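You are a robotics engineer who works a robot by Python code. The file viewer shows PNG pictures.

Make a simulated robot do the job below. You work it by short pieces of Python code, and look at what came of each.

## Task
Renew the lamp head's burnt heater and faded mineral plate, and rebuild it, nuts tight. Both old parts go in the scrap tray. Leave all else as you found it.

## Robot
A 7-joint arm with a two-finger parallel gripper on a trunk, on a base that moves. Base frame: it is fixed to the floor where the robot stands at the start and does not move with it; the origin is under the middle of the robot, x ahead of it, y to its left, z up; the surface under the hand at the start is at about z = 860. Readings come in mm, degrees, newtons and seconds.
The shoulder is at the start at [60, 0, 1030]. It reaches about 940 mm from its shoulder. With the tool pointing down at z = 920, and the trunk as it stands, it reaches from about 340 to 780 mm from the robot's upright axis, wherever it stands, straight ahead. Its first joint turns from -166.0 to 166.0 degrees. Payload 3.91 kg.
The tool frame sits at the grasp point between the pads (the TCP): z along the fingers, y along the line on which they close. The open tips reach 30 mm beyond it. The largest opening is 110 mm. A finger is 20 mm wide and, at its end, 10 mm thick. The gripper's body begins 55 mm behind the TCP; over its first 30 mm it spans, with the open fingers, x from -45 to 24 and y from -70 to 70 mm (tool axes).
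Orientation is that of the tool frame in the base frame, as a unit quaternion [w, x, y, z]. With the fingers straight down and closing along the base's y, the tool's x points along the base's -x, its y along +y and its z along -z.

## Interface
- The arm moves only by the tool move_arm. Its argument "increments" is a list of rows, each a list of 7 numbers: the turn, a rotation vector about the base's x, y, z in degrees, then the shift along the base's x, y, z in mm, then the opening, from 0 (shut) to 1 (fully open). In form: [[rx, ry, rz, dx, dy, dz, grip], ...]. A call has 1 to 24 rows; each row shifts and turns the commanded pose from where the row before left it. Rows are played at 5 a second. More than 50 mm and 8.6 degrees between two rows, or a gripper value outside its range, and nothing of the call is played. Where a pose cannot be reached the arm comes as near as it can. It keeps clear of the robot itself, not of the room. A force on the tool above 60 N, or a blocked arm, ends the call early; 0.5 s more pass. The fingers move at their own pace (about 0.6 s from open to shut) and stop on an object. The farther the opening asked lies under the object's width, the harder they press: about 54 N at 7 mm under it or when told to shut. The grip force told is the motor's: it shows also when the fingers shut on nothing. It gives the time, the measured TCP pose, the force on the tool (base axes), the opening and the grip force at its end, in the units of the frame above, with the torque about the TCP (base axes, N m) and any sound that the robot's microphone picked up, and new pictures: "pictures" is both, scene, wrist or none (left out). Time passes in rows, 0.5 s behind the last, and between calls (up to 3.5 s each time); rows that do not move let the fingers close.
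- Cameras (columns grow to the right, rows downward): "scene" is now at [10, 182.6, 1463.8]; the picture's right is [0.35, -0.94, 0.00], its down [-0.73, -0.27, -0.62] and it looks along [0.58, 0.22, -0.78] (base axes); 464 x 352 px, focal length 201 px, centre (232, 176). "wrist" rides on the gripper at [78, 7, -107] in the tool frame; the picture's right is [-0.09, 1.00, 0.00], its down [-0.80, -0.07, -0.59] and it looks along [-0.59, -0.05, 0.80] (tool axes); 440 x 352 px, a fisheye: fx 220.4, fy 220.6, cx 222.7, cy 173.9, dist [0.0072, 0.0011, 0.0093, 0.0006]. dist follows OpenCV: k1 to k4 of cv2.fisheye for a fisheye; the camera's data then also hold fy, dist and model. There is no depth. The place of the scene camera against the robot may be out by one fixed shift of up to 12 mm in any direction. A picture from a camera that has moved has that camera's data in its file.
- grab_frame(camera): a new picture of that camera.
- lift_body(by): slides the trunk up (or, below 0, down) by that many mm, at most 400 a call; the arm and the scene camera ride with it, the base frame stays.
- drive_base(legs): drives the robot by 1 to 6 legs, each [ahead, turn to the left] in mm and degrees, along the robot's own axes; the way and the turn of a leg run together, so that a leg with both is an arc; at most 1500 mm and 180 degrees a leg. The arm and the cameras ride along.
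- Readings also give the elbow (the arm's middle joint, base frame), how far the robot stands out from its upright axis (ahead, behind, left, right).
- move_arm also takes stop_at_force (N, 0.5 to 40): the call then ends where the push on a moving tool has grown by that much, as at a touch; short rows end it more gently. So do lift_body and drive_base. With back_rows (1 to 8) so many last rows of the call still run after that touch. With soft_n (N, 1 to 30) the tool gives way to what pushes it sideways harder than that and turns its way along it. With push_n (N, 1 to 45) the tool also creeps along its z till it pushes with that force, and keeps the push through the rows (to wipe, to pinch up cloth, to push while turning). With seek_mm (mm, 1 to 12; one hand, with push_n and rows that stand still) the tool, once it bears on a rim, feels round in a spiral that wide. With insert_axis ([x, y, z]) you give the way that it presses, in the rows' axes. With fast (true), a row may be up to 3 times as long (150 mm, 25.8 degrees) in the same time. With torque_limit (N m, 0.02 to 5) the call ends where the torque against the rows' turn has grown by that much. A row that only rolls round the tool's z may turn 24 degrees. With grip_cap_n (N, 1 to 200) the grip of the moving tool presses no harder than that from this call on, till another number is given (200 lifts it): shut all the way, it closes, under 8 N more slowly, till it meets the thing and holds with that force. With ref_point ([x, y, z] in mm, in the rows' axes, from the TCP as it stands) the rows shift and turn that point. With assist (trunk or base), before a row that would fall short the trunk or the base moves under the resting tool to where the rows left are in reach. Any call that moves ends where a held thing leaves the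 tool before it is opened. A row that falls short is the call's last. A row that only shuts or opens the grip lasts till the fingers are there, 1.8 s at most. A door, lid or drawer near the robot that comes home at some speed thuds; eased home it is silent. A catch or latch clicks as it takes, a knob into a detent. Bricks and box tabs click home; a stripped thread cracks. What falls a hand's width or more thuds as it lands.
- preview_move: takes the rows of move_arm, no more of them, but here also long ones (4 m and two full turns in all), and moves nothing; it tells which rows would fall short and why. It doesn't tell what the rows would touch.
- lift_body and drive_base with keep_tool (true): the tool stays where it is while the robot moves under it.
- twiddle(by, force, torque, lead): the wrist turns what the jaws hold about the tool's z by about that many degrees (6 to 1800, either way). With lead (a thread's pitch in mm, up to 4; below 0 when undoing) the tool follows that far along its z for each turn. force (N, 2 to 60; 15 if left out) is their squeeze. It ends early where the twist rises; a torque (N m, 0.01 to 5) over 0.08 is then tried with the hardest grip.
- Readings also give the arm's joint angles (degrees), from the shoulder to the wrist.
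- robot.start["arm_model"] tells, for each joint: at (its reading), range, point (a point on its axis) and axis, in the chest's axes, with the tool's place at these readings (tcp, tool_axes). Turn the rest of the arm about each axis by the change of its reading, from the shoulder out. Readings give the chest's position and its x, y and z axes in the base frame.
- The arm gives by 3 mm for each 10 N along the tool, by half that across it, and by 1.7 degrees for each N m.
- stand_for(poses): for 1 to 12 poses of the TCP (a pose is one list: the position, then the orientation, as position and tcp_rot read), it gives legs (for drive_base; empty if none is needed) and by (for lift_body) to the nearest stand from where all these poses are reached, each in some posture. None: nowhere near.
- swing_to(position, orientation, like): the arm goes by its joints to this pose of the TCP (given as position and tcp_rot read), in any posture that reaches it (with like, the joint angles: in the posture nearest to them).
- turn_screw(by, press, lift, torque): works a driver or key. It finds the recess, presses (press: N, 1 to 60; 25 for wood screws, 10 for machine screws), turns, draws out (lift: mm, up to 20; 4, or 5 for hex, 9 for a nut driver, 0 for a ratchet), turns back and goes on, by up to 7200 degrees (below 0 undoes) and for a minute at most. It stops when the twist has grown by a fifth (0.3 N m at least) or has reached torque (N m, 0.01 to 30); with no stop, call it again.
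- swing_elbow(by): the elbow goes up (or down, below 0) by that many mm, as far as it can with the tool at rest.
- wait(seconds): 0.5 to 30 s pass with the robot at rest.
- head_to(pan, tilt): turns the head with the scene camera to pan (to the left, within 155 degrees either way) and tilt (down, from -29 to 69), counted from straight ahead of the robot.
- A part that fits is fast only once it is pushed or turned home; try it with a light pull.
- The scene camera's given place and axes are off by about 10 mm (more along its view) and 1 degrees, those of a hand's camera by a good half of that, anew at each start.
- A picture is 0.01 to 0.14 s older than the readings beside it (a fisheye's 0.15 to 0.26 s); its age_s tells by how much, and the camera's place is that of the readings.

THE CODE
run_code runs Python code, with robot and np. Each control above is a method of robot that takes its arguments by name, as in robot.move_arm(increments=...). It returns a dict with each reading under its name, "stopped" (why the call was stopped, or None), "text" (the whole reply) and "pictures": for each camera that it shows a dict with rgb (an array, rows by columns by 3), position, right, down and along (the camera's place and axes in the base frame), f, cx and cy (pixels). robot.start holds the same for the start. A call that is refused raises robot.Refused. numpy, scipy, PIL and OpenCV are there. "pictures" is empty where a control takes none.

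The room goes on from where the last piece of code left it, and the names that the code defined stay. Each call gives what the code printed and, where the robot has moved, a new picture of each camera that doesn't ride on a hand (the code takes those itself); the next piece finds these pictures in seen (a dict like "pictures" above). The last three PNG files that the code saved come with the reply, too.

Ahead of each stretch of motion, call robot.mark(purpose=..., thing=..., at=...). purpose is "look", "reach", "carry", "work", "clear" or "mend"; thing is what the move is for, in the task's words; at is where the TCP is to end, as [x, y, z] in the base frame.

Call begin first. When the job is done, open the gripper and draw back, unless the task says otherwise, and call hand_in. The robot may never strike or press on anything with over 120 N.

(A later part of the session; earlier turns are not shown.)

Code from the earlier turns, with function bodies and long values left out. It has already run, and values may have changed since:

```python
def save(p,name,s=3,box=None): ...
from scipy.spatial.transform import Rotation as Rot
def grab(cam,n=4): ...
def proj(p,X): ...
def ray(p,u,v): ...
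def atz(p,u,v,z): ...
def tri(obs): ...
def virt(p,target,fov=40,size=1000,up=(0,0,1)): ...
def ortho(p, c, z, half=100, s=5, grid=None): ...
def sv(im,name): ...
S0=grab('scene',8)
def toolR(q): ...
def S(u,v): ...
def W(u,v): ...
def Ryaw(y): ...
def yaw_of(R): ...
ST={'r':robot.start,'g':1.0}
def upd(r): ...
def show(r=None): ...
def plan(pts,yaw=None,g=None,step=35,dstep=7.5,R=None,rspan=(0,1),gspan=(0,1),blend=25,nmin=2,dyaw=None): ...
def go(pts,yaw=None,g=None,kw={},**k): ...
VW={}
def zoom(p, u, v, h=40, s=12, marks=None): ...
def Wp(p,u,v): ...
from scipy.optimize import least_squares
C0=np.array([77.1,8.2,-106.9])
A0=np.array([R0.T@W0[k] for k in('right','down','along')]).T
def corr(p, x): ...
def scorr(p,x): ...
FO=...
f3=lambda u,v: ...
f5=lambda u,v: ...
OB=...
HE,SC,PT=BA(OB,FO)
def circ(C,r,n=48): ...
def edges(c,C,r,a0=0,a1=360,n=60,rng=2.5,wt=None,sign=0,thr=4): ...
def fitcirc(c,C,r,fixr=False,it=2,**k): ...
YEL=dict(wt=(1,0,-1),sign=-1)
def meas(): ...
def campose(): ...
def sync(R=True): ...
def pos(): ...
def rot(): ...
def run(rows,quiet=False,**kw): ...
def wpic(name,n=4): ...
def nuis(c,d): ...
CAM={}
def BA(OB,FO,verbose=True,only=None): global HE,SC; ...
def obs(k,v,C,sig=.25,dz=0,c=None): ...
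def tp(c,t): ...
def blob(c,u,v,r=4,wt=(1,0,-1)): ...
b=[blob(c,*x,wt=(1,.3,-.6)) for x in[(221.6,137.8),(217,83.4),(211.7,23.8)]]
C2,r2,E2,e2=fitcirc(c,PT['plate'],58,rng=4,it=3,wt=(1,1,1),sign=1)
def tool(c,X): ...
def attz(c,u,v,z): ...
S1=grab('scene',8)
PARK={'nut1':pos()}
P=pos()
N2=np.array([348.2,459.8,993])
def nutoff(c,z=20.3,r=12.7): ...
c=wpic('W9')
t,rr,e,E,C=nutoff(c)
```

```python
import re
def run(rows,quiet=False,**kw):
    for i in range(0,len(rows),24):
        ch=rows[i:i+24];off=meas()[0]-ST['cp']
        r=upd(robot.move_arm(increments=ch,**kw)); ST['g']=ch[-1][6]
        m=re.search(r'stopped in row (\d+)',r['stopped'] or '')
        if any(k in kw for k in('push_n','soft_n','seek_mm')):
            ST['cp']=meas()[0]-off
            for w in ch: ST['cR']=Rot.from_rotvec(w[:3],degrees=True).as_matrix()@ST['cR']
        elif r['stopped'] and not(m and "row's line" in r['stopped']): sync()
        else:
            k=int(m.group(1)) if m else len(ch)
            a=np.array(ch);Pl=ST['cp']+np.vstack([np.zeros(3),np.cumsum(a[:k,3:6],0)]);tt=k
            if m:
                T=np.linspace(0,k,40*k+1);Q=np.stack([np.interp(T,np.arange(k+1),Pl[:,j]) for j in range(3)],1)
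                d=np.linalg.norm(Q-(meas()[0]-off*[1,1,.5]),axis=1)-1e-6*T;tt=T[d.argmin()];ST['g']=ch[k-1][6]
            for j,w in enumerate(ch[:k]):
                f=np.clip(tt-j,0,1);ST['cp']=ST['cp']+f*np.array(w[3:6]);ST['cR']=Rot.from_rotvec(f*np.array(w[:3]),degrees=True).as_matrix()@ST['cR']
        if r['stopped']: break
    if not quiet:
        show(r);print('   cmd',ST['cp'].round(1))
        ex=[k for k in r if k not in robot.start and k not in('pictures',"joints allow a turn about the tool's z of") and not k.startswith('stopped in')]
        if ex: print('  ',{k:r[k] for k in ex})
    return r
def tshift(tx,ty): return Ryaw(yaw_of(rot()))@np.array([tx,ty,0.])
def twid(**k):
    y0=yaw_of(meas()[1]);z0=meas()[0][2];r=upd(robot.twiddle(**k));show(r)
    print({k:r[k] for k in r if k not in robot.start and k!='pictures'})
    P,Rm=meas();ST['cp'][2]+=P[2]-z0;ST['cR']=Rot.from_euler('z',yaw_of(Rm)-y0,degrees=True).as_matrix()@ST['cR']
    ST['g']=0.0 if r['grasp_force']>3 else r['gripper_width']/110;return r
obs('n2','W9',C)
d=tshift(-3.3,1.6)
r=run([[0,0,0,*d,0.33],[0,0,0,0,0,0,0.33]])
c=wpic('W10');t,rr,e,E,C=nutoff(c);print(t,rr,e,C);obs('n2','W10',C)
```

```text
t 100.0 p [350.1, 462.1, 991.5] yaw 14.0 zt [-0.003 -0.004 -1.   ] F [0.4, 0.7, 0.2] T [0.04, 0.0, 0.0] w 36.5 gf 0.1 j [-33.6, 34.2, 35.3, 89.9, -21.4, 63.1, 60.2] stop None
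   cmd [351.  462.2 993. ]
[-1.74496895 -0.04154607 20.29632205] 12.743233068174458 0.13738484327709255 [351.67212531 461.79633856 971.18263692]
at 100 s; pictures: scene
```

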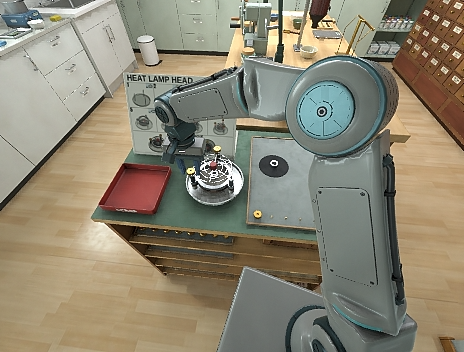

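```python
ims=[]
for v in ['W0','W1','W2','W3','W5','W9']:
    c=CAM.get(v) or corr(VW[v],HE)
    for z in(880,):
        C,r,E,e=fitcirc(c,[398.3,405.5,z],105,rng=6,it=3,n=120,wt=(1,-.3,1),sign=-1)
        print(v,C.round(2),round(r,2),round(e,2),len(E))
    ims.append(zoom(c,200,140,135,2,E))
sv(np.vstack([np.hstack(ims[:3]),np.hstack(ims[3:])]),'a.png')
```

```text
W0 [402.86 404.87 880.  ] 106.11 0.21 115
W1 [400.56 412.88 880.  ] 106.87 0.2 105
W2 [402.06 413.8  880.  ] 107.6 0.24 99
W3 [402.11 414.84 880.  ] 108.54 0.14 94
W5 [397.51 405.79 880.  ] 109.14 0.13 93
W9 [407.56 402.72 880.  ] 108.97 0.19 108
at 100 s; pictures: a.png
```

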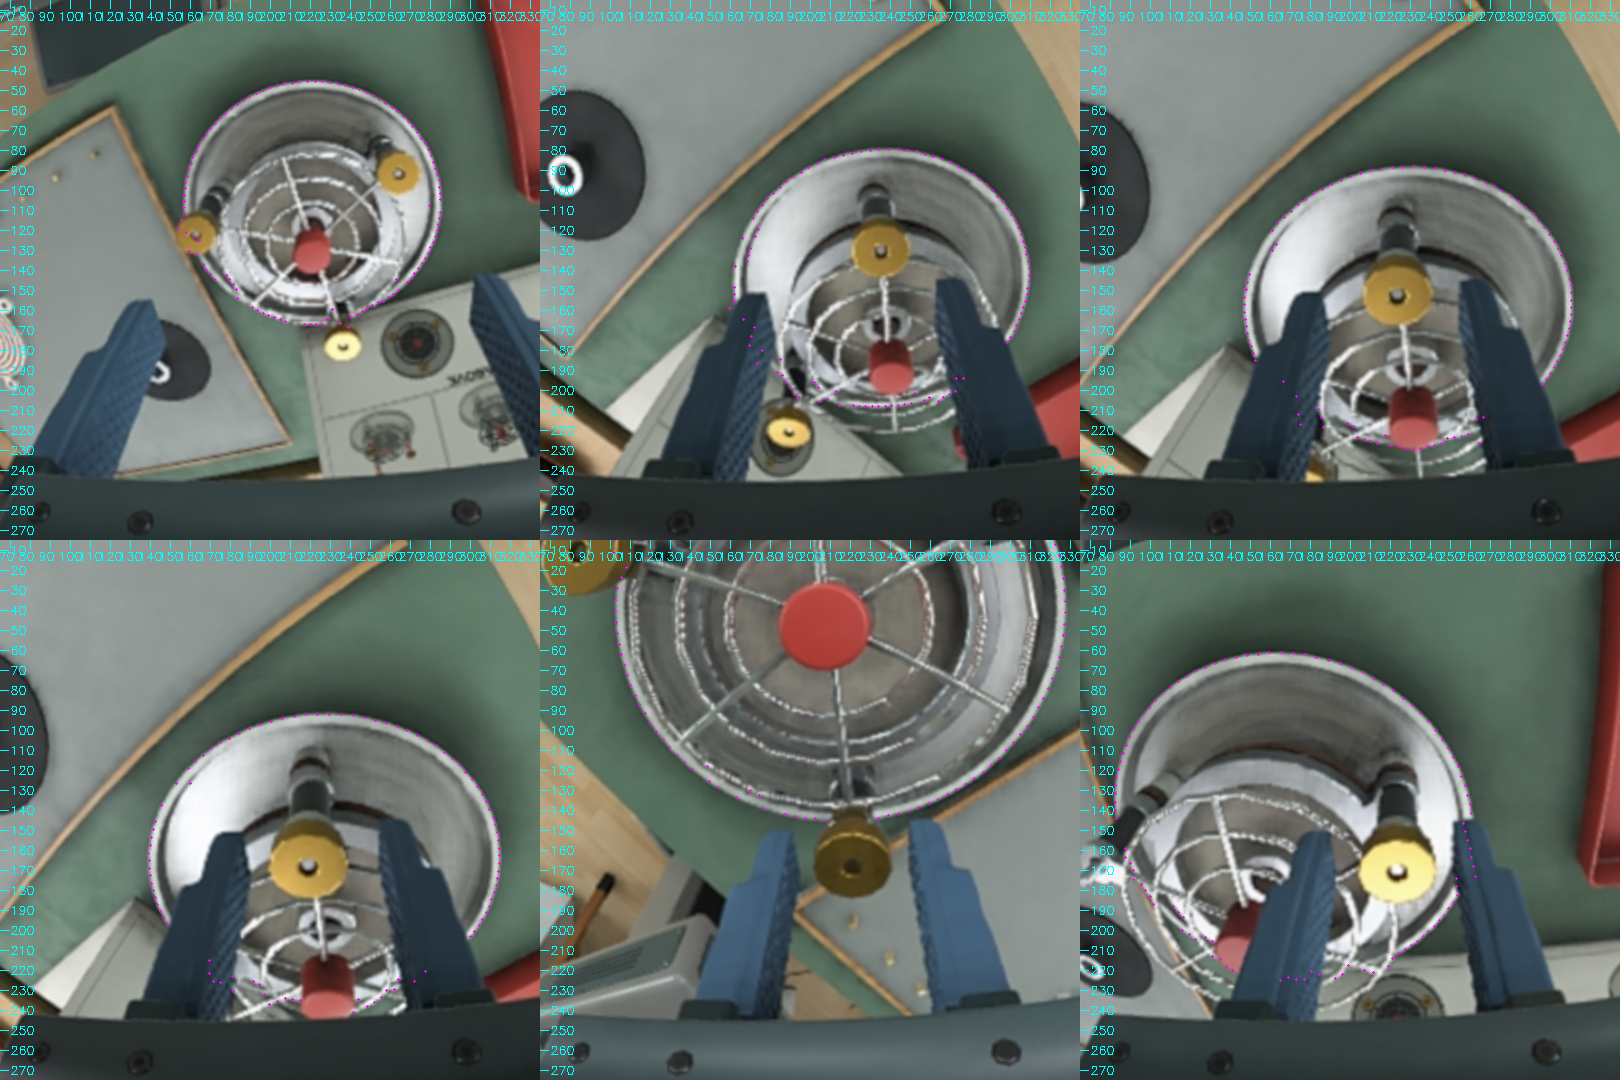

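```python
CO={};RAD={}
def rays(p,E):
    a=(E[:,0]-p['cx'])/p['f'];b=(E[:,1]-p['cy'])/p['fy'];td=np.hypot(a,b)+1e-12;k=p['dist'];th=td
    for _ in range(20): th=td/(1+k[0]*th**2+k[1]*th**4+k[2]*th**6+k[3]*th**8)
    return np.stack([np.sin(th)*a/td,np.sin(th)*b/td,np.cos(th)],1)
def addcirc(name,v,C=None,r=None,tol=.7,**k):
    c=CAM.get(v) or corr(VW[v],HE);C=PT[name] if C is None else C;r=r or RAD[name]
    C,r,E,e=fitcirc(c,C,r,**k);X=np.array([atz(c,u,w,C[2]) for u,w in E]);ok=(np.abs(np.linalg.norm(X[:,:2]-C[:2],axis=1)-r)<tol)&(E[:,1]>1.5)&(E[:,0]>1.5)&(E[:,0]<438)
    CO.setdefault(name,{})[v]=rays(c,E[ok]);PT.setdefault(name,C.copy());RAD.setdefault(name,r);OB.setdefault(name,[])
    OB[name]=[o for o in OB[name] if o[0]!=v]
    return C,r,E[ok],e
def mkcam(v,he,d):
    p=VW[v]
    if 'Rt0' not in p: p['Rt0']=corr(p,np.zeros(6))['Rt']
    Rt=Rot.from_rotvec(d[3:],degrees=True).as_matrix()@p['Rt0'];A=Rt@Rot.from_rotvec(he[3:6],degrees=True).as_matrix()@A0
    q=dict(p);q['P']=p['P']+d[:3];q['Rt']=Rt;q['position']=q['P']+Rt@(C0+he[:3]);q['right'],q['down'],q['along']=A.T;q['A']=A;return q
def cres(c,D,C,r):
    d=D@c['A'].T;t=(C[2]-c['position'][2])/d[:,2];X=c['position'][:2]+d[:,:2]*t[:,None]
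    return (np.linalg.norm(X-C[:2],axis=1)-r)/(t/220*.3*np.sqrt(max(len(D),8)/8))
NU={};SIGN=np.array([.9,.9,.9,.2,.2,.2])
def BA(only=None,views=None,pts=None):
    # views/pts given: only those are free (all else fixed)
    global HE,SC
    full=views is None
    allv=sorted(({o[0] for k in OB for o in OB[k]}|{v for k in CO for v in CO[k]})-{'S'})
    vs=allv if full else list(views);names=list(OB) if full else list(pts or [])
    use=allv if full else [v for v in allv if v in vs or any(v in CO.get(k,{}) or any(o[0]==v for o in OB[k]) for k in names)]
    for k in OB:
        if k not in PT: PT[k]=tri([(scorr(S0,SC) if o[0]=='S' else (CAM.get(o[0]) or corr(VW[o[0]],HE)),o[1],o[2]) for o in OB[k]])[0]
    rn=[k for k in names if k in CO];ng=15 if full else 0;nb=ng+6*len(vs);nr=nb+3*len(names)
    byv={v:[(k,o) for k in OB for o in OB[k] if o[0]==v] for v in use+(['S'] if full else [])}
    fixed={v:mkcam(v,HE,NU.get(v,np.zeros(6))) for v in use if v not in vs}
    def res(x,det=False):
        he=x[:6] if full else HE;cams=dict(fixed);cams.update({v:mkcam(v,he,x[ng+6*i:ng+6*i+6]) for i,v in enumerate(vs)})
        X=dict(PT);X.update({k:x[nb+3*i:nb+3*i+3] for i,k in enumerate(names)});RR=dict(RAD);RR.update({k:x[nr+i] for i,k in enumerate(rn)});r=[];D={}
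        if full: cams['S']=scorr(S0,x[6:12])
        for v,L in byv.items():
            if not L: continue
            e=proj(cams[v],np.array([X[k]+[0,0,o[4] if len(o)>4 else 0] for k,o in L]))-np.array([o[1:3] for k,o in L])
            r.append((e/np.array([o[3] if len(o)>3 else .6 for k,o in L])[:,None]).ravel())
            if det:
                for (k,o),ee in zip(L,e): D[(k,v)]=ee.round(1)
        for k in CO:
            for v,Dd in CO[k].items():
                if v in use and(v in vs or k in names):
                    e=cres(cams[v],Dd,X[k],RR[k]);r.append(e)
                    if det: D[(k,v,'c')]=np.array([np.sqrt(np.mean(e**2)*len(e)/8)*.3]).round(2)
        if full:
            for v,sx,sy,u,w in FO:
                c=cams[v];r.append((proj(c,c['P']+c['Rt']@[sx*(10+x[12]),sy*(c['w']/2+x[13]),30+x[14]])-[u,w])/.5)
            r.append(x[:15]/[5,5,5,.7,.7,.7,10,10,10,1,1,1,1,.7,1])
        r.append((x[ng:nb].reshape(-1,6)/SIGN).ravel())
        return (D,cams) if det else np.concatenate(r)
    x0=np.r_[(np.r_[HE,SC,-.5,.5,-.2] if full else []),np.ravel([NU.get(v,np.zeros(6)) for v in vs]),np.ravel([PT[k] for k in names]),[RAD[k] for k in rn]]
    s=least_squares(res,x0,loss='soft_l1',max_nfev=25)
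    sd=np.sqrt(np.diag(np.linalg.pinv(s.jac.T@s.jac)));D,cams=res(s.x,True)
    for i,k in enumerate(names): PT[k]=s.x[nb+3*i:nb+3+3*i].copy()
    for i,k in enumerate(rn): RAD[k]=s.x[nr+i]
    for i,v in enumerate(vs): NU[v]=s.x[ng+6*i:ng+6*i+6].copy()
    CAM.update(cams)
    if full: HE,SC=s.x[:6].copy(),s.x[6:12].copy();print('he',HE.round(2),sd[:6].round(2),'fing',s.x[12:15].round(2),'cost',round(s.cost,1))
    for i,k in enumerate(names):
        if only is None or k in only: print(k,PT[k].round(1),sd[nb+3*i:nb+3+3*i].round(1),round(RAD.get(k,0),2))
    for i,v in enumerate(vs):
        if only is None or v in only: print(v,cams[v]['P'].round(1),sd[ng+6*i:ng+6*i+3].round(1),'read',VW[v]['P'].round(1),'cmd',np.round(VW[v].get('cmd',0),1),cams[v]['Rt'][:,2].round(4),'yaw %.2f'%yaw_of(cams[v]['Rt']))
    print({k:list(map(float,v)) for k,v in D.items() if np.abs(v).max()>.7 and(full or k[1] in vs or k[0] in names)})
np.set_printoptions(suppress=True,linewidth=160)
RIM=dict(rng=4,it=3,n=140,wt=(1,-.3,1),sign=-1);PL=dict(rng=4,it=3,wt=(1,1,1),sign=1);HUB=dict(rng=3,it=3,wt=(1,1,1),sign=-1,n=30)
for v in ['W0','W1','W2','W3','W4','W5','W6','W9','W10']:
    C,r,E,e=addcirc('rim',v,[398.3,405.5,892],102.5,**RIM);print(v,C.round(1),round(r,1),round(e,2),len(E))
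for v in ['W1','W2','W3','W4','W5','W6','W7','W9','W10']:
    C,r,E,e=addcirc('plate',v,PT['plate'],58,**PL);print(v,C.round(1),round(r,1),round(e,2),len(E))
for v in ['W9','W10']:
    c=corr(VW[v],HE);C,r,E,e=fitcirc(c,PT['hub'],15,**HUB);obs('hub',v,C)
    OB['peg2'].append((v,*blob(c,*proj(c,PT['peg2']),r=3),.5))
BA()
for v in['W4','W9','W10']: print(v,tool(CAM[v],PT['n3' if v=='W4' else 'n2']))
```

```text
W0 [398.5 405.3 892. ] 102.4 0.19 110
W1 [398.4 405.8 892. ] 102.1 0.18 97
W2 [398.9 405.8 892. ] 101.9 0.2 90
W3 [398.6 406.  892. ] 102.3 0.13 92
W4 [398.6 405.9 892. ] 102.4 0.13 97
W5 [398.2 405.9 892. ] 102.9 0.13 81
W6 [398.3 405.8 892. ] 102.7 0.13 81
W9 [399.5 405.2 892. ] 102.7 0.17 91
W10 [401.3 406.7 892. ] 102.2 0.2 86
W1 [559.2 225.2 866. ] 58.1 0.2 60
W2 [559.3 225.2 866. ] 58.2 0.3 55
W3 [559.2 225.2 866. ] 58.2 0.22 60
W4 [559.4 225.2 866. ] 58.3 0.26 55
W5 [559.3 225.1 866. ] 58.4 0.24 58
W6 [559.2 225.1 866. ] 58.3 0.22 58
W7 [559.3 224.8 866. ] 58.6 0.37 29
W9 [556.9 223.4 866. ] 58.5 0.44 40
W10 [558.9 226.1 866. ] 58.3 0.45 38
he [ 3.52 -0.59  9.76 -0.11  0.2  -0.23] [0.59 0.41 1.35 0.09 0.09 0.18] fing [-0.5   0.74 -0.24] cost 56.9
n3 [376.4 335.8 972.4] [0.5 0.4 1.3] 0
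n1 [471.3 421.7 972.6] [1.  0.9 1.6] 0
n2 [348.8 460.5 972.6] [0.6 0.6 1.3] 0
knob [399.2 406.  973.2] [0.5 0.5 1.3] 0
c1 [290.8 253.  867. ] [1.  0.8 3. ] 0
c2 [702.3 353.6 865. ] [4.7 1.6 3.8] 0
peg1 [328.5 226.6 873.9] [0.7 0.7 1.5] 0
hub [559.6 224.8 880.2] [1.1 0.9 1.5] 0
peg6 [384.1   8.2 869.1] [2.5 4.4 4.6] 0
ear [461.1  55.3 868.5] [3.  4.1 4.7] 0
ear2 [575.8  -0.7 870.3] [4.6 5.  5.1] 0
two [ 591.6  715.6 1086.3] [22.8 21.6 10.4] 0
plate [559.6 224.5 864.8] [1.1 0.9 1.5] 58.47
peg1b [328.2 226.2 864.5] [0.8 0.8 1.6] 0
pc [534.2 381.2 860.4] [1.8 1.2 2.7] 0
peg2 [339.2 182.9 872.8] [0.8 0.8 1.5] 0
peg3 [350.1 138.8 872.2] [1.  1.  3.3] 0
rim [398.7 406.  892.8] [0.6 0.5 1.3] 102.2
W0 [ 360.3  410.1 1123.8] [0.7 0.6 0.6] read [ 359.5  409.4 1123.7] cmd 0 [-0.0004  0.002  -1.    ] yaw -0.10
W1 [ 387.3  329.7 1050.9] [0.5 0.5 0.5] read [ 386.6  329.7 1050.6] cmd 0 [-0.0036  0.0015 -1.    ] yaw 70.59
W10 [347.6 460.5 992.1] [0.6 0.6 0.5] read [350.  461.5 991.5] cmd [351.  462.2 993. ] [-0.0019 -0.005  -1.    ] yaw 14.30
W2 [ 377.2  333.5 1014.1] [0.5 0.5 0.5] read [ 376.5  333.7 1012. ] cmd 0 [-0.0024 -0.0083 -1.    ] yaw 71.00
W3 [374.7 335.2 992.9] [0.5 0.5 0.4] read [375.6 334.8 993. ] cmd [375.4 334.8 993. ] [ 0.0023  0.0038 -1.    ] yaw 71.01
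W4 [376.2 335.5 992.6] [0.5 0.5 0.4] read [377. 335. 993.] cmd [377.  334.9 993. ] [ 0.0019  0.0024 -1.    ] yaw 71.15
W5 [376.8 335.7 994.2] [0.6 0.6 0.4] read [376.2 335.7 995.4] cmd [376.2 335.7 995.4] [-0.0062 -0.001  -1.    ] yaw -108.31
W6 [ 376.2  335.2 1001. ] [0.6 0.7 0.4] read [ 374.3  336.3 1001.5] cmd [ 374.3  336.3 1001.5] [-0.0059 -0.0035 -1.    ] yaw -108.23
W7 [329.  225.  940.1] [0.8 0.7 0.7] read [330.2 224.8 939.8] cmd [328.3 226.4 940. ] [-0.0024 -0.0007 -1.    ] yaw 104.22
W9 [346.  458.5 992.6] [0.6 0.6 0.5] read [346.2 458.4 993. ] cmd [348.2 459.8 993. ] [-0.001 -0.004 -1.   ] yaw 14.80
{('peg3', 'W0'): [-0.3, -0.8], ('pc', 'W1'): [-0.7, -0.8], ('peg2', 'W10'): [-0.0, 1.3], ('pc', 'W7'): [-0.6, 0.8], ('peg2', 'W9'): [0.1, 1.4]}
W4 [-0.34710069 -0.03747507 20.24088324]
W9 [-3.25909868  1.31149017 20.01987777]
W10 [-1.17707954 -0.15306691 19.49293789]
at 100 s; pictures: none, as the robot has not moved
```

```python
robot.mark(purpose='work',thing='second nut',at=[349,460,1001])
d=tshift(-.8,0)
run([[0,0,0,*d,0.27]])
r=twid(by=-1800,force=20,torque=1.0,lead=-1.0)
c=wpic('W11');t,rr,e,E,C=nutoff(c);print(t,rr,e,C);sv(zoom(c,220,160,45,10,E),'a.png');save(c,'w.png',3)
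```

```text
t 100.7 p [350.6, 461.5, 992.4] yaw 14.0 zt [-0.003 -0.004 -1.   ] F [0.9, 0.7, -0.2] T [-0.01, 0.0, 0.01] w 29.5 gf 0.0 j [-33.6, 34.3, 35.3, 89.6, -21.4, 63.3, 60.1] stop None
   cmd [351.8 462.3 993. ]
t 163.4 p [347.4, 460.6, 994.5] yaw -104.7 zt [ 0.008 -0.001 -1.   ] F [-0.1, -0.2, -0.1] T [0.02, -0.03, 0.02] w 37.5 gf 0.2 j [-17.8, 45.8, 64.7, 90.3, -43.5, 72.0, -165.2] stop None
{'mean force': [-0.17, -0.19, 0.13], 'fingers rolled': -960.0, 'strokes': 6}
[-0.14682968  0.03960476 20.30015594] 13.004161366668297 0.15537231632057402 [347.64606998 460.93633382 974.57542889]
at 163 s; pictures: scene, a.png, w.png
```

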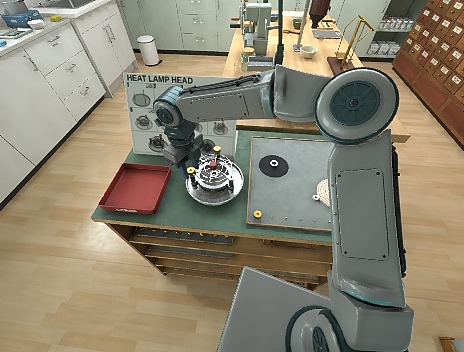

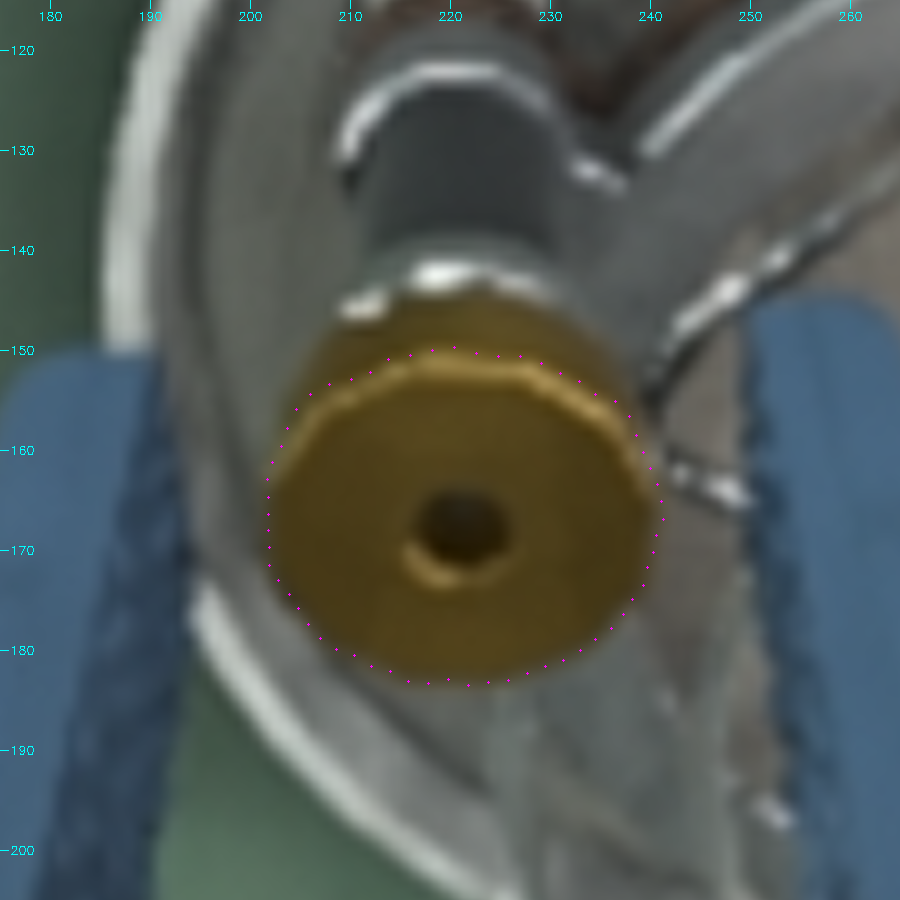

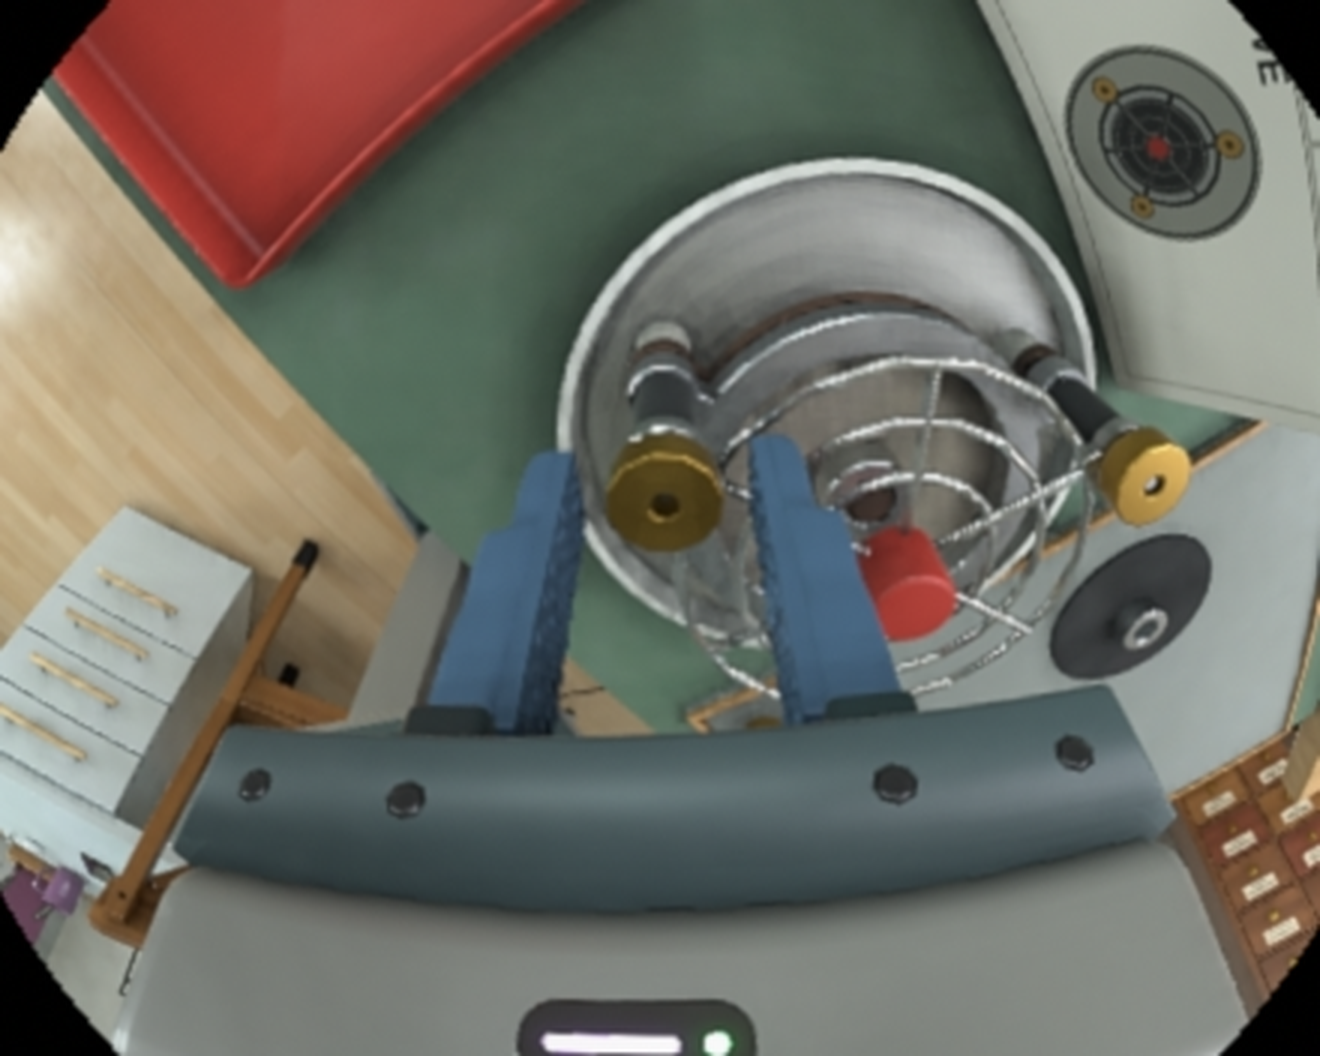

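```python
r=twid(by=-720,force=15,lead=-1.0)
c=wpic('W12');t,rr,e,E,C=nutoff(c);print(t,rr,e,C);sv(zoom(c,220,160,45,10,E),'a.png')
```

```text
t 179.4 p [348.6, 460.1, 999.6] yaw -104.7 zt [ 0.011 -0.001 -1.   ] F [-0.7, 0.7, -0.8] T [0.02, 0.0, 0.01] w 22.6 gf 11.3 j [-18.3, 44.6, 63.4, 89.9, -42.0, 71.8, -166.4] stop it has come off its thread and is still held
{'fingers rolled': -180.0, 'strokes': 2}
[-0.25068211 -0.03000261 20.29925382] 13.066509407817543 0.18285583480483147 [348.4970831  460.44121884 979.69487714]
at 179 s; pictures: scene, a.png
```

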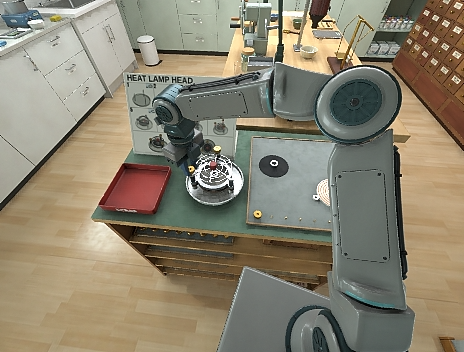

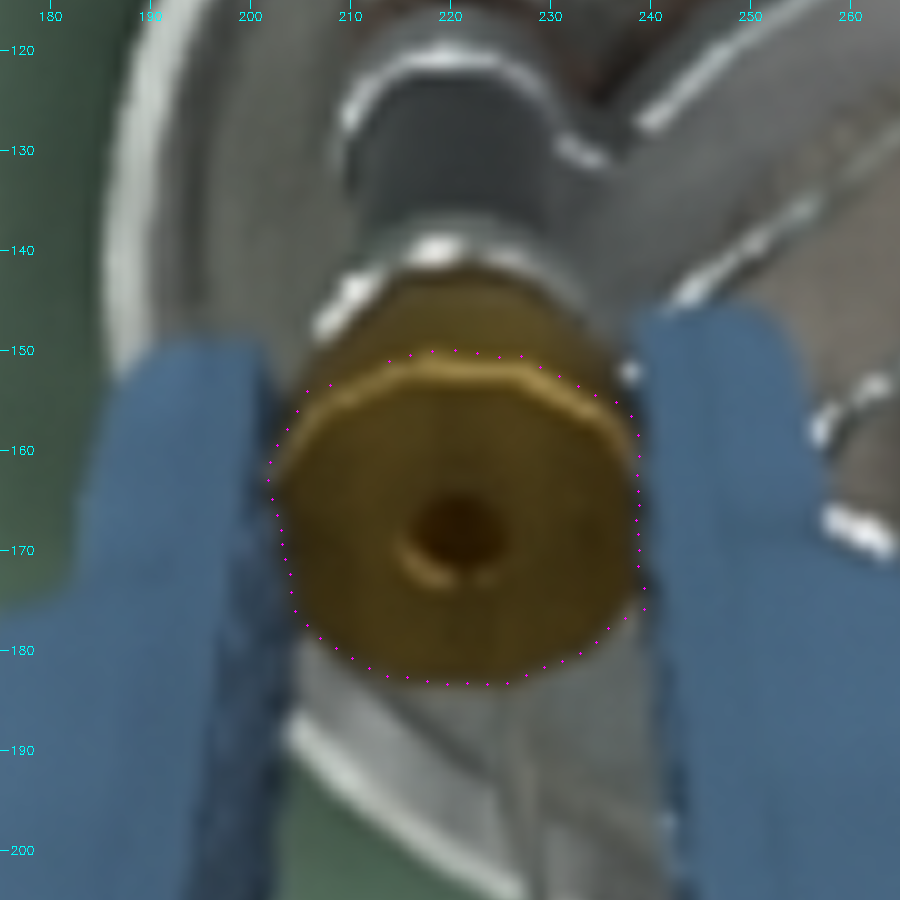

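```python
ST['cp']=np.array([348.9,460.5,999.8]);ST['cR']=Rot.from_rotvec(np.cross([0,0,-1],[.004,0,-1])).as_matrix()@Ryaw(255.2)
robot.mark(purpose='carry',thing='second nut',at=[339,183,901])
P=pos();T=np.array([339.2,182.9,938])
rows=plan([P+[0,0,40],(340,230,1020),T+[0,0,25],T],194,0.0,dyaw=194-255.2,rspan=(0.08,.85),blend=18)
pv=robot.preview_move(increments=rows)['text'];print(len(rows),pv)
if 'every row' in pv:
    r=run(rows,grip_cap_n=20)
    c=wpic('W13');save(c,'w.png',3);sv(zoom(c,220,150,45,10,proj(c,PT['peg2'])),'a.png')
```

```text
14 every row is in reach
t 182.7 p [338.3, 182.4, 940.1] yaw -165.8 zt [ 0.    -0.004 -1.   ] F [0.4, 0.6, -0.6] T [-0.03, 0.03, 0.01] w 22.5 gf 16.0 j [23.8, 16.3, 63.2, 134.4, -23.0, 40.6, -137.8] stop None
   cmd [339.2 182.9 938. ]
at 183 s; pictures: scene, w.png, a.png
```

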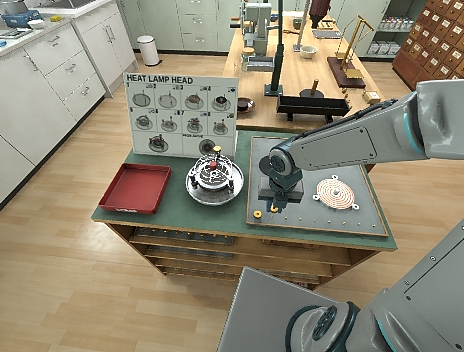

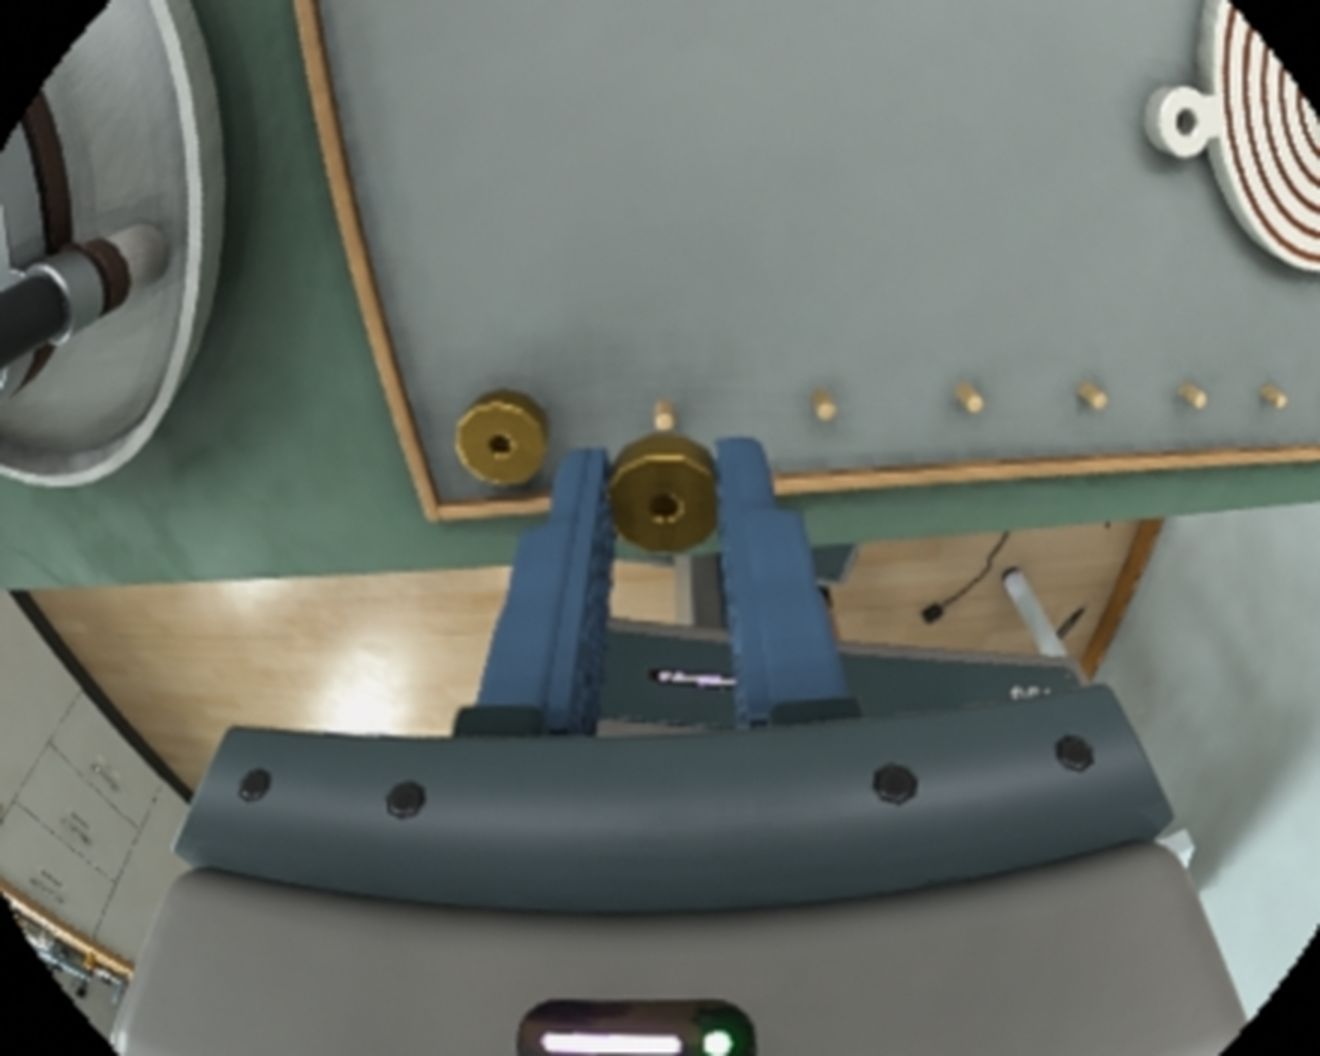

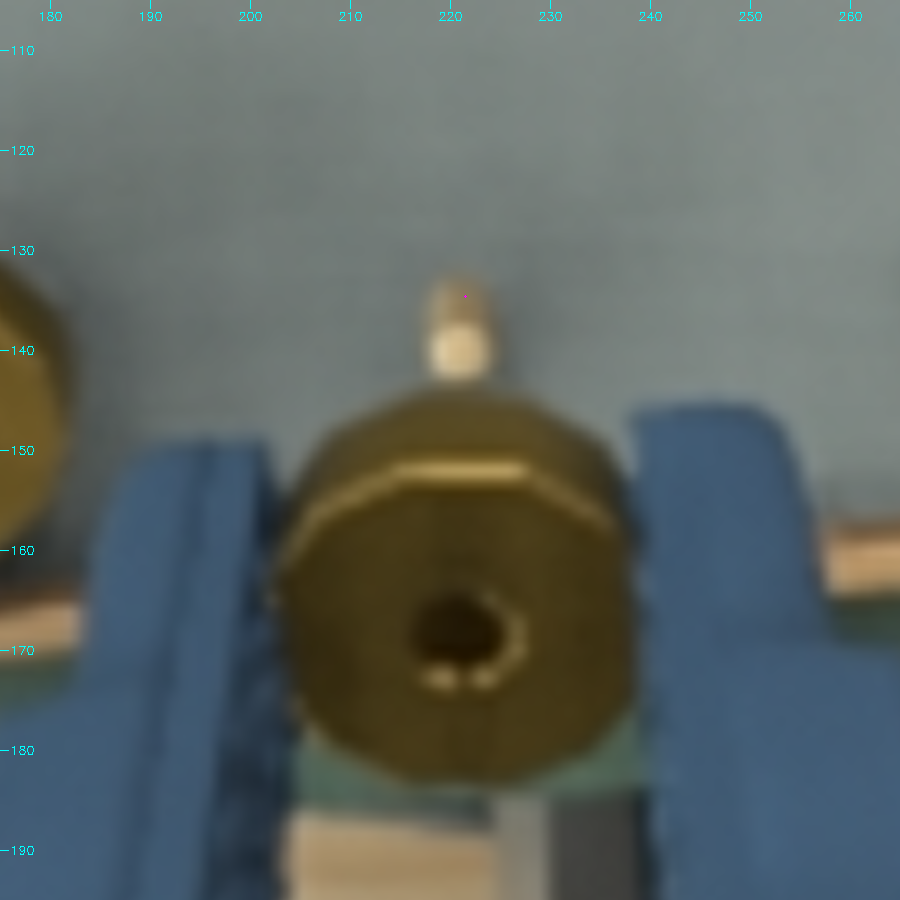

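```python
c=corr(VW['W13'],HE)
for k,uv in zip(range(2,9),[(665,421),(825,409),(975,403),(1098,400),(1199,400),(1279,400)]):
    b=blob(c,*f3(*uv),r=3,wt=(1,.5,-.3));print(k,b)
    OB.setdefault('peg%d'%k,[]);OB['peg%d'%k]=[o for o in OB['peg%d'%k] if o[0]!='W13']+[('W13',*b,.3)]
OB['peg4'].append(('W0',*f3(187,343),.7));OB['peg5'].append(('W0',*f3(149,369),.7));del OB['peg7']
OB['peg6']=[('W0',*f3(116,394),.7),OB['peg6'][-1]]
OB['c1'].append(('W13',*f3(429,521),.7))
OB['ear'].append(('W13',*f3(1186,121),.5))
C,r,E,e=fitcirc(c,[328.5,226.6,880.5],12.7,it=4,rng=5,**YEL);print(C,r,e);obs('nutA','W13',C)
for v in('W9','W10'):
    cc=CAM[v];C,r,E2,e=fitcirc(cc,[328.5,226.6,880.5],12.7,it=4,rng=3,**YEL);print(C,r,e,proj(cc,C))
OB['nutA'].append(('W9',*f3(98,253),.6))
for v in('W11','W12'):
    addcirc('rim',v,**RIM);addcirc('plate',v,**PL);cc=corr(VW[v],HE)
    C,r,E2,e=fitcirc(cc,PT['n1'],12.7,it=4,rng=3,**YEL);print(C,r,e)
OB['n1'].append(('W11',*f3(1154,485),.5))
OB['pc'].append(('W11',*f3(1112,385),1))
BA()
c=CAM['W13'];print(tool(c,PT['peg2']),attz(c,220.6,168.3,20.2))
sv(zoom(c,220,150,110,5,np.vstack([E]+[proj(c,PT['peg%d'%k]) for k in range(1,7)])),'a.png')
```

```text
2 (220.68524917453735, 139.8985384831964)
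3 (274.84817227943677, 136.21147721209965)
4 (324.32296489770073, 133.85250702441724)
5 (365.8043408908397, 132.8961470418518)
6 (399.4484365558139, 132.71269088562738)
7 (426.64020037770877, 133.0394833712109)
[324.47815086 227.10343171 880.5       ] 13.195645870136524 0.14913096277488602
[326.13881396 227.11730678 880.5       ] 12.706883634978299 0.17643929284200155 [32.78814746 83.54154396]
[326.26914998 227.14261811 880.5       ] 12.714047444693888 0.14404988087926895 [31.60697745 84.11883808]
[470.29134097 421.8663665  972.56843631] 12.694091956612 0.11992818329523747
[471.45202126 420.73270466 972.56843631] 12.817812196554437 0.12317933048887841
he [ 3.58 -0.42  9.58 -0.11  0.22 -0.16] [0.51 0.37 1.27 0.07 0.08 0.17] fing [-0.49  0.8  -0.22] cost 86.5
n3 [376.  335.9 972.6] [0.4 0.4 1.2] 0
n1 [471.4 421.9 972.4] [0.7 0.6 1.3] 0
n2 [348.6 460.7 972.9] [0.5 0.5 1.3] 0
knob [399.  406.1 973.4] [0.4 0.4 1.3] 0
c1 [290.  253.1 868.6] [0.9 0.7 2.3] 0
c2 [703.1 353.  864.3] [4.6 1.6 3.8] 0
peg1 [327.7 226.6 873.9] [0.7 0.5 1.4] 0
hub [559.4 224.1 879.8] [1.  0.9 1.4] 0
peg6 [382.9   7.7 873.2] [1.5 4.6 3.9] 0
ear [461.9  53.2 867.6] [1.8 3.3 4. ] 0
ear2 [575.8  -2.4 869.6] [4.3 4.6 4.9] 0
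two [ 591.7  715.2 1086.6] [22.9 21.6 10.5] 0
plate [559.5 223.8 864.2] [1.  0.9 1.4] 58.71
peg1b [327.4 226.2 864.5] [0.8 0.6 1.5] 0
pc [533.6 380.7 860.4] [1.4 1.  2.2] 0
peg2 [338.2 182.9 872.9] [0.8 0.6 1.4] 0
peg3 [348.9 138.7 872.3] [0.9 0.8 1.7] 0
rim [398.4 406.1 893. ] [0.4 0.4 1.2] 102.27
peg4 [360.8  95.6 873.7] [1.4 2.  2.9] 0
peg5 [371.6  51.4 872.9] [1.5 3.1 3.4] 0
nutA [327.4 227.  878.8] [1.1 0.7 2. ] 0
W0 [ 360.2  410.2 1124.1] [0.6 0.6 0.6] read [ 359.5  409.4 1123.7] cmd 0 [-0.0005  0.0018 -1.    ] yaw -0.13
W1 [ 386.9  329.8 1051.2] [0.5 0.5 0.4] read [ 386.6  329.7 1050.6] cmd 0 [-0.004   0.0017 -1.    ] yaw 70.49
W10 [347.6 460.6 992.4] [0.6 0.5 0.5] read [350.  461.5 991.5] cmd [351.  462.2 993. ] [-0.0025 -0.0041 -1.    ] yaw 14.24
W11 [348.  460.2 995. ] [0.6 0.6 0.5] read [347.5 461.1 994.9] cmd [351.8 462.3 995.1] [ 0.0079 -0.0005 -1.    ] yaw -104.38
W12 [348.3 460.6 999.5] [0.5 0.6 0.5] read [ 348.4  460.7 1000. ] cmd [ 351.8  462.3 1000.2] [ 0.0096 -0.0011 -1.    ] yaw -104.31
W13 [341.5 183.2 938.2] [1.1 0.6 1.2] read [339.  183.2 940.4] cmd [339.2 182.9 938. ] [ 0.0004 -0.0033 -1.    ] yaw -165.93
W2 [ 376.8  333.6 1014.4] [0.5 0.4 0.4] read [ 376.5  333.7 1012. ] cmd 0 [-0.003 -0.008 -1.   ] yaw 70.89
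W3 [374.3 335.3 993. ] [0.5 0.4 0.4] read [375.6 334.8 993. ] cmd [375.4 334.8 993. ] [ 0.0019  0.0044 -1.    ] yaw 70.89
W4 [375.9 335.6 992.8] [0.5 0.5 0.4] read [377. 335. 993.] cmd [377.  334.9 993. ] [ 0.0015  0.003  -1.    ] yaw 71.03
W5 [376.4 335.7 994.4] [0.5 0.5 0.4] read [376.2 335.7 995.4] cmd [376.2 335.7 995.4] [-0.007  -0.0009 -1.    ] yaw -108.35
W6 [ 375.8  335.3 1001.1] [0.5 0.5 0.4] read [ 374.3  336.3 1001.5] cmd [ 374.3  336.3 1001.5] [-0.0067 -0.0035 -1.    ] yaw -108.27
W7 [328.2 225.1 940. ] [0.7 0.6 0.6] read [330.2 224.8 939.8] cmd [328.3 226.4 940. ] [-0.0032  0.0001 -1.    ] yaw 104.07
W9 [345.9 458.6 992.8] [0.5 0.5 0.4] read [346.2 458.4 993. ] cmd [348.2 459.8 993. ] [-0.0014 -0.003  -1.    ] yaw 14.75
{('c1', 'W0'): [-0.9, -0.5], ('peg2', 'W0'): [0.1, -0.9], ('peg3', 'W0'): [-0.4, -1.0], ('pc', 'W1'): [-0.5, -1.0], ('peg2', 'W10'): [-0.1, 1.2], ('pc', 'W11'): [1.6, -0.3], ('c1', 'W13'): [-0.5, -0.8], ('pc', 'W2'): [0.8, -0.9], ('pc', 'W7'): [-0.3, 0.9], ('peg2', 'W9'): [-0.0, 1.3], ('nutA', 'W9'): [1.5, 0.7]}
[-3.30043453 -0.7115323  65.37162814] [-0.69693353 -0.29482176 20.2       ]
at 183 s; pictures: a.png
```

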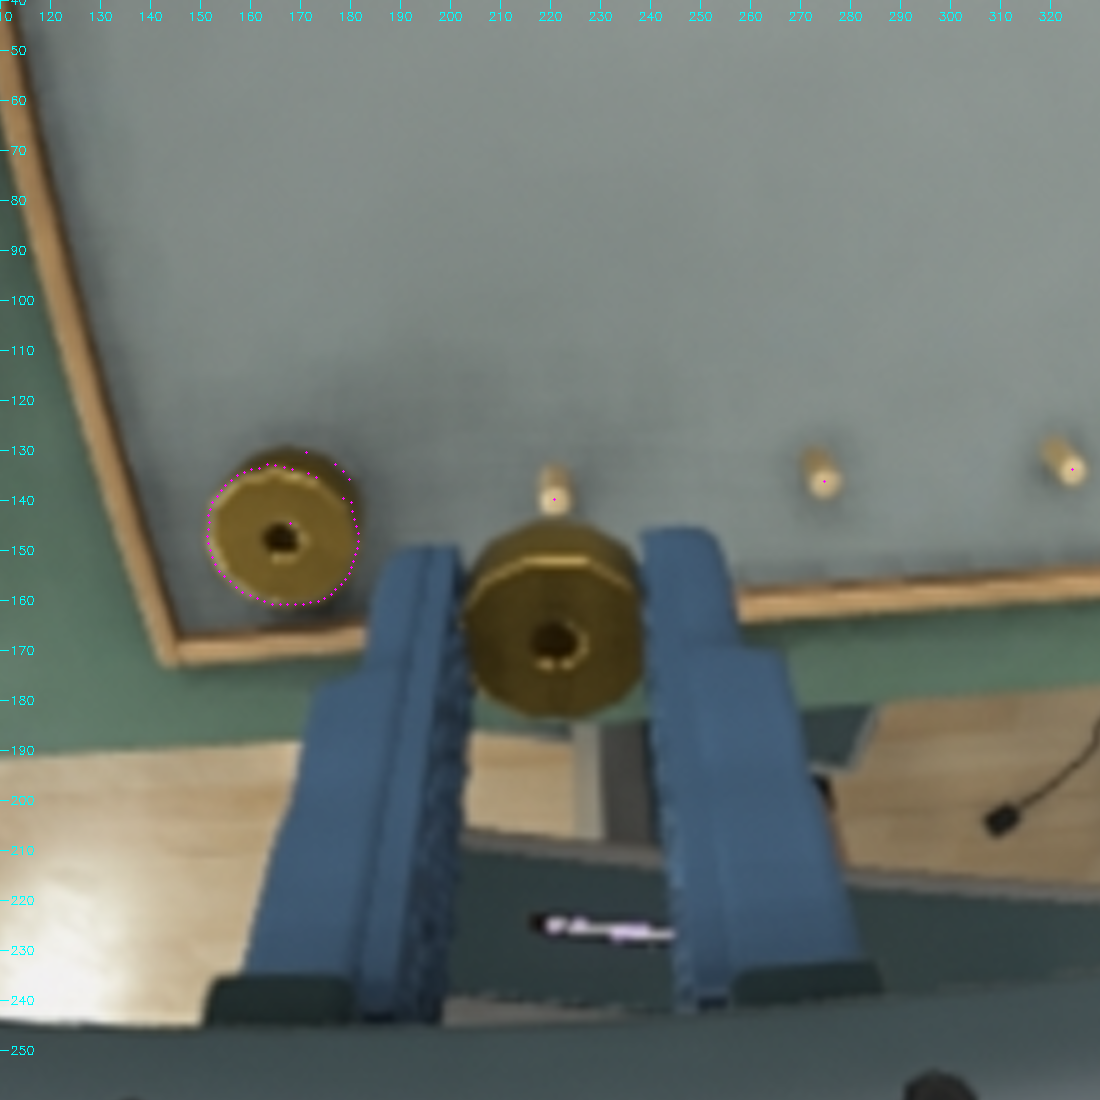

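```python
P=pos()+tshift(-2.6,-.4)
r=go([P+[0,0,-12],P+[0,0,-44]],step=5,blend=8,kw=dict(stop_at_force=4))
c=wpic('W14');sv(zoom(c,220,160,70,7),'a.png')
```

```text
t 185.6 p [337.2, 182.8, 899.3] yaw -165.8 zt [-0.001 -0.004 -1.   ] F [0.9, 0.1, 1.3] T [0.04, -0.02, 0.0] w 22.5 gf 16.0 j [15.3, 21.8, 55.0, 136.7, -32.3, 35.0, -129.1] stop stopped in row 12: the force on the tool changed by as much as was asked; the commanded pose now lies on the row's line, as far along as the tool got
   cmd [336.6 182.7 898.3]
at 186 s; pictures: scene, a.png
```

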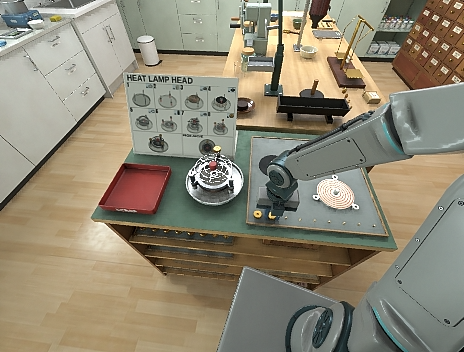

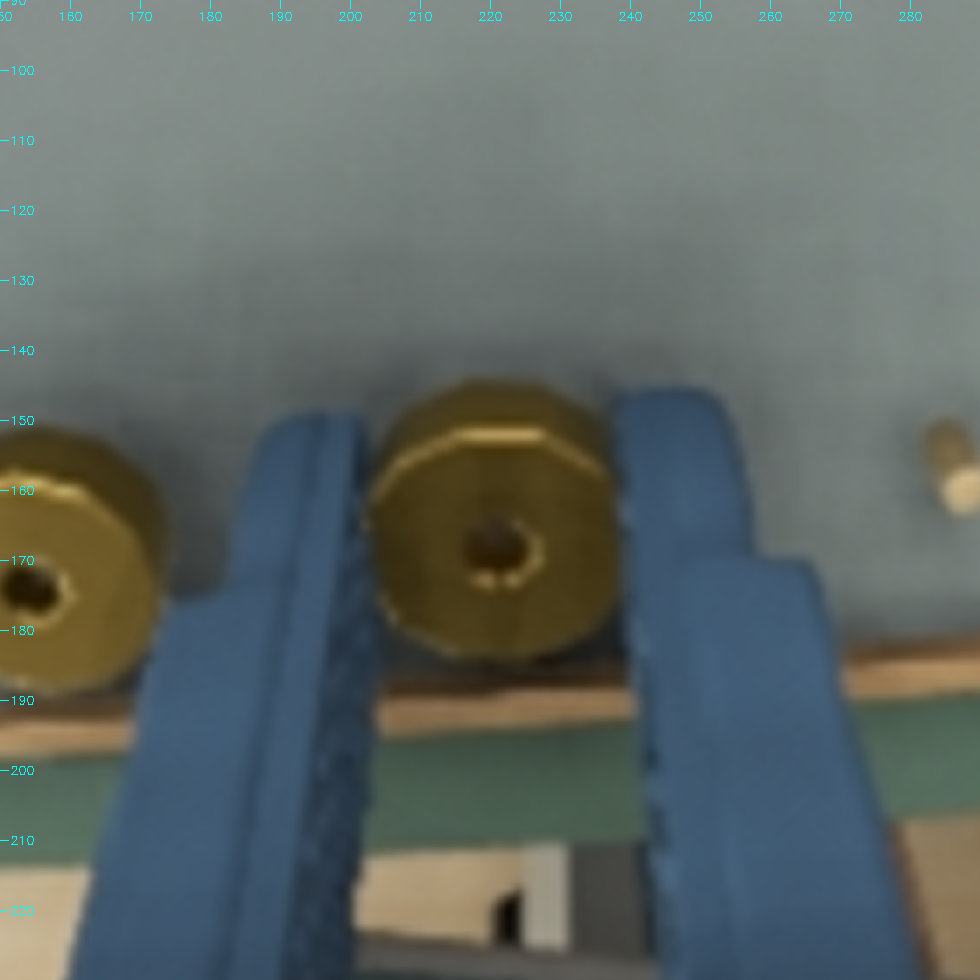

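```python
PARK['nut2']=pos()
Sx=scorr(S1,SC)
pl=atz(CAM['W9'],*f3(1192,595),860);pl2=atz(Sx,*f5(272,470),860);print(pl,pl2,PT['pc'])
d=pl-PT['pc'];d[2]=0;d/=np.linalg.norm(d);n=np.array([d[1],-d[0],0]);print(n,np.degrees(np.arctan2(n[1],n[0])))
for u,v in[(118+47/9-.45,65+66/9-.45)]:
    dd=ray(Sx,u,v);t=((pl-Sx['position'])@d)/(dd@d);X=Sx['position']+t*dd;print(X,(X-pl)@n,np.degrees(np.arctan2((X-pl)@n,X[2]-860)))
print('n1 to base line',(PT['pc']-PT['n1'])@n)
# side support seen in W7
c=CAM['W7']
for uv in[(196,641),(0,850),(3,635),(70,750)]:
    dd=ray(c,*f3(*uv));t=((PT['pc']-c['position'])@d)/(dd@d);X=c['position']+t*dd;print(uv,X.round(0),((X-pl)@n).round(1))
# gripper body outline
c=CAM['W9']
for uv in[(232,728),(1108,686),(176,850),(1172,818)]: print(uv,attz(c,*f3(*uv),-55).round(1))
sv(zoom(S1,280,185,35,12),'a.png');sv(zoom(seen['scene'],280,190,35,12),'b.png')
```

```text
[430.70942397 797.76510178 860.        ] [432.07996934 789.37012256 860.        ] [533.56857443 380.73661594 860.41257998]
[0.97090347 0.23947119 0.        ] 13.855331466154075
[ 591.41189565  837.40200975 1119.72707795] 165.51848500457422 32.50848635987474
n1 to base line 50.45534169957298
(196, 641) [534. 381. 858.] 0.6
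(0, 850) [585. 393. 988.] 53.0
(3, 635) [718. 426. 859.] 190.2
(70, 750) [576. 391. 931.] 43.8
(232, 728) [ 20.9 -55.7 -55. ]
(1108, 686) [ 20.5  56.5 -55. ]
(176, 850) [ -27.9 -107.5  -55. ]
(1172, 818) [-29.1  96.1 -55. ]
at 186 s; pictures: a.png, b.png
```

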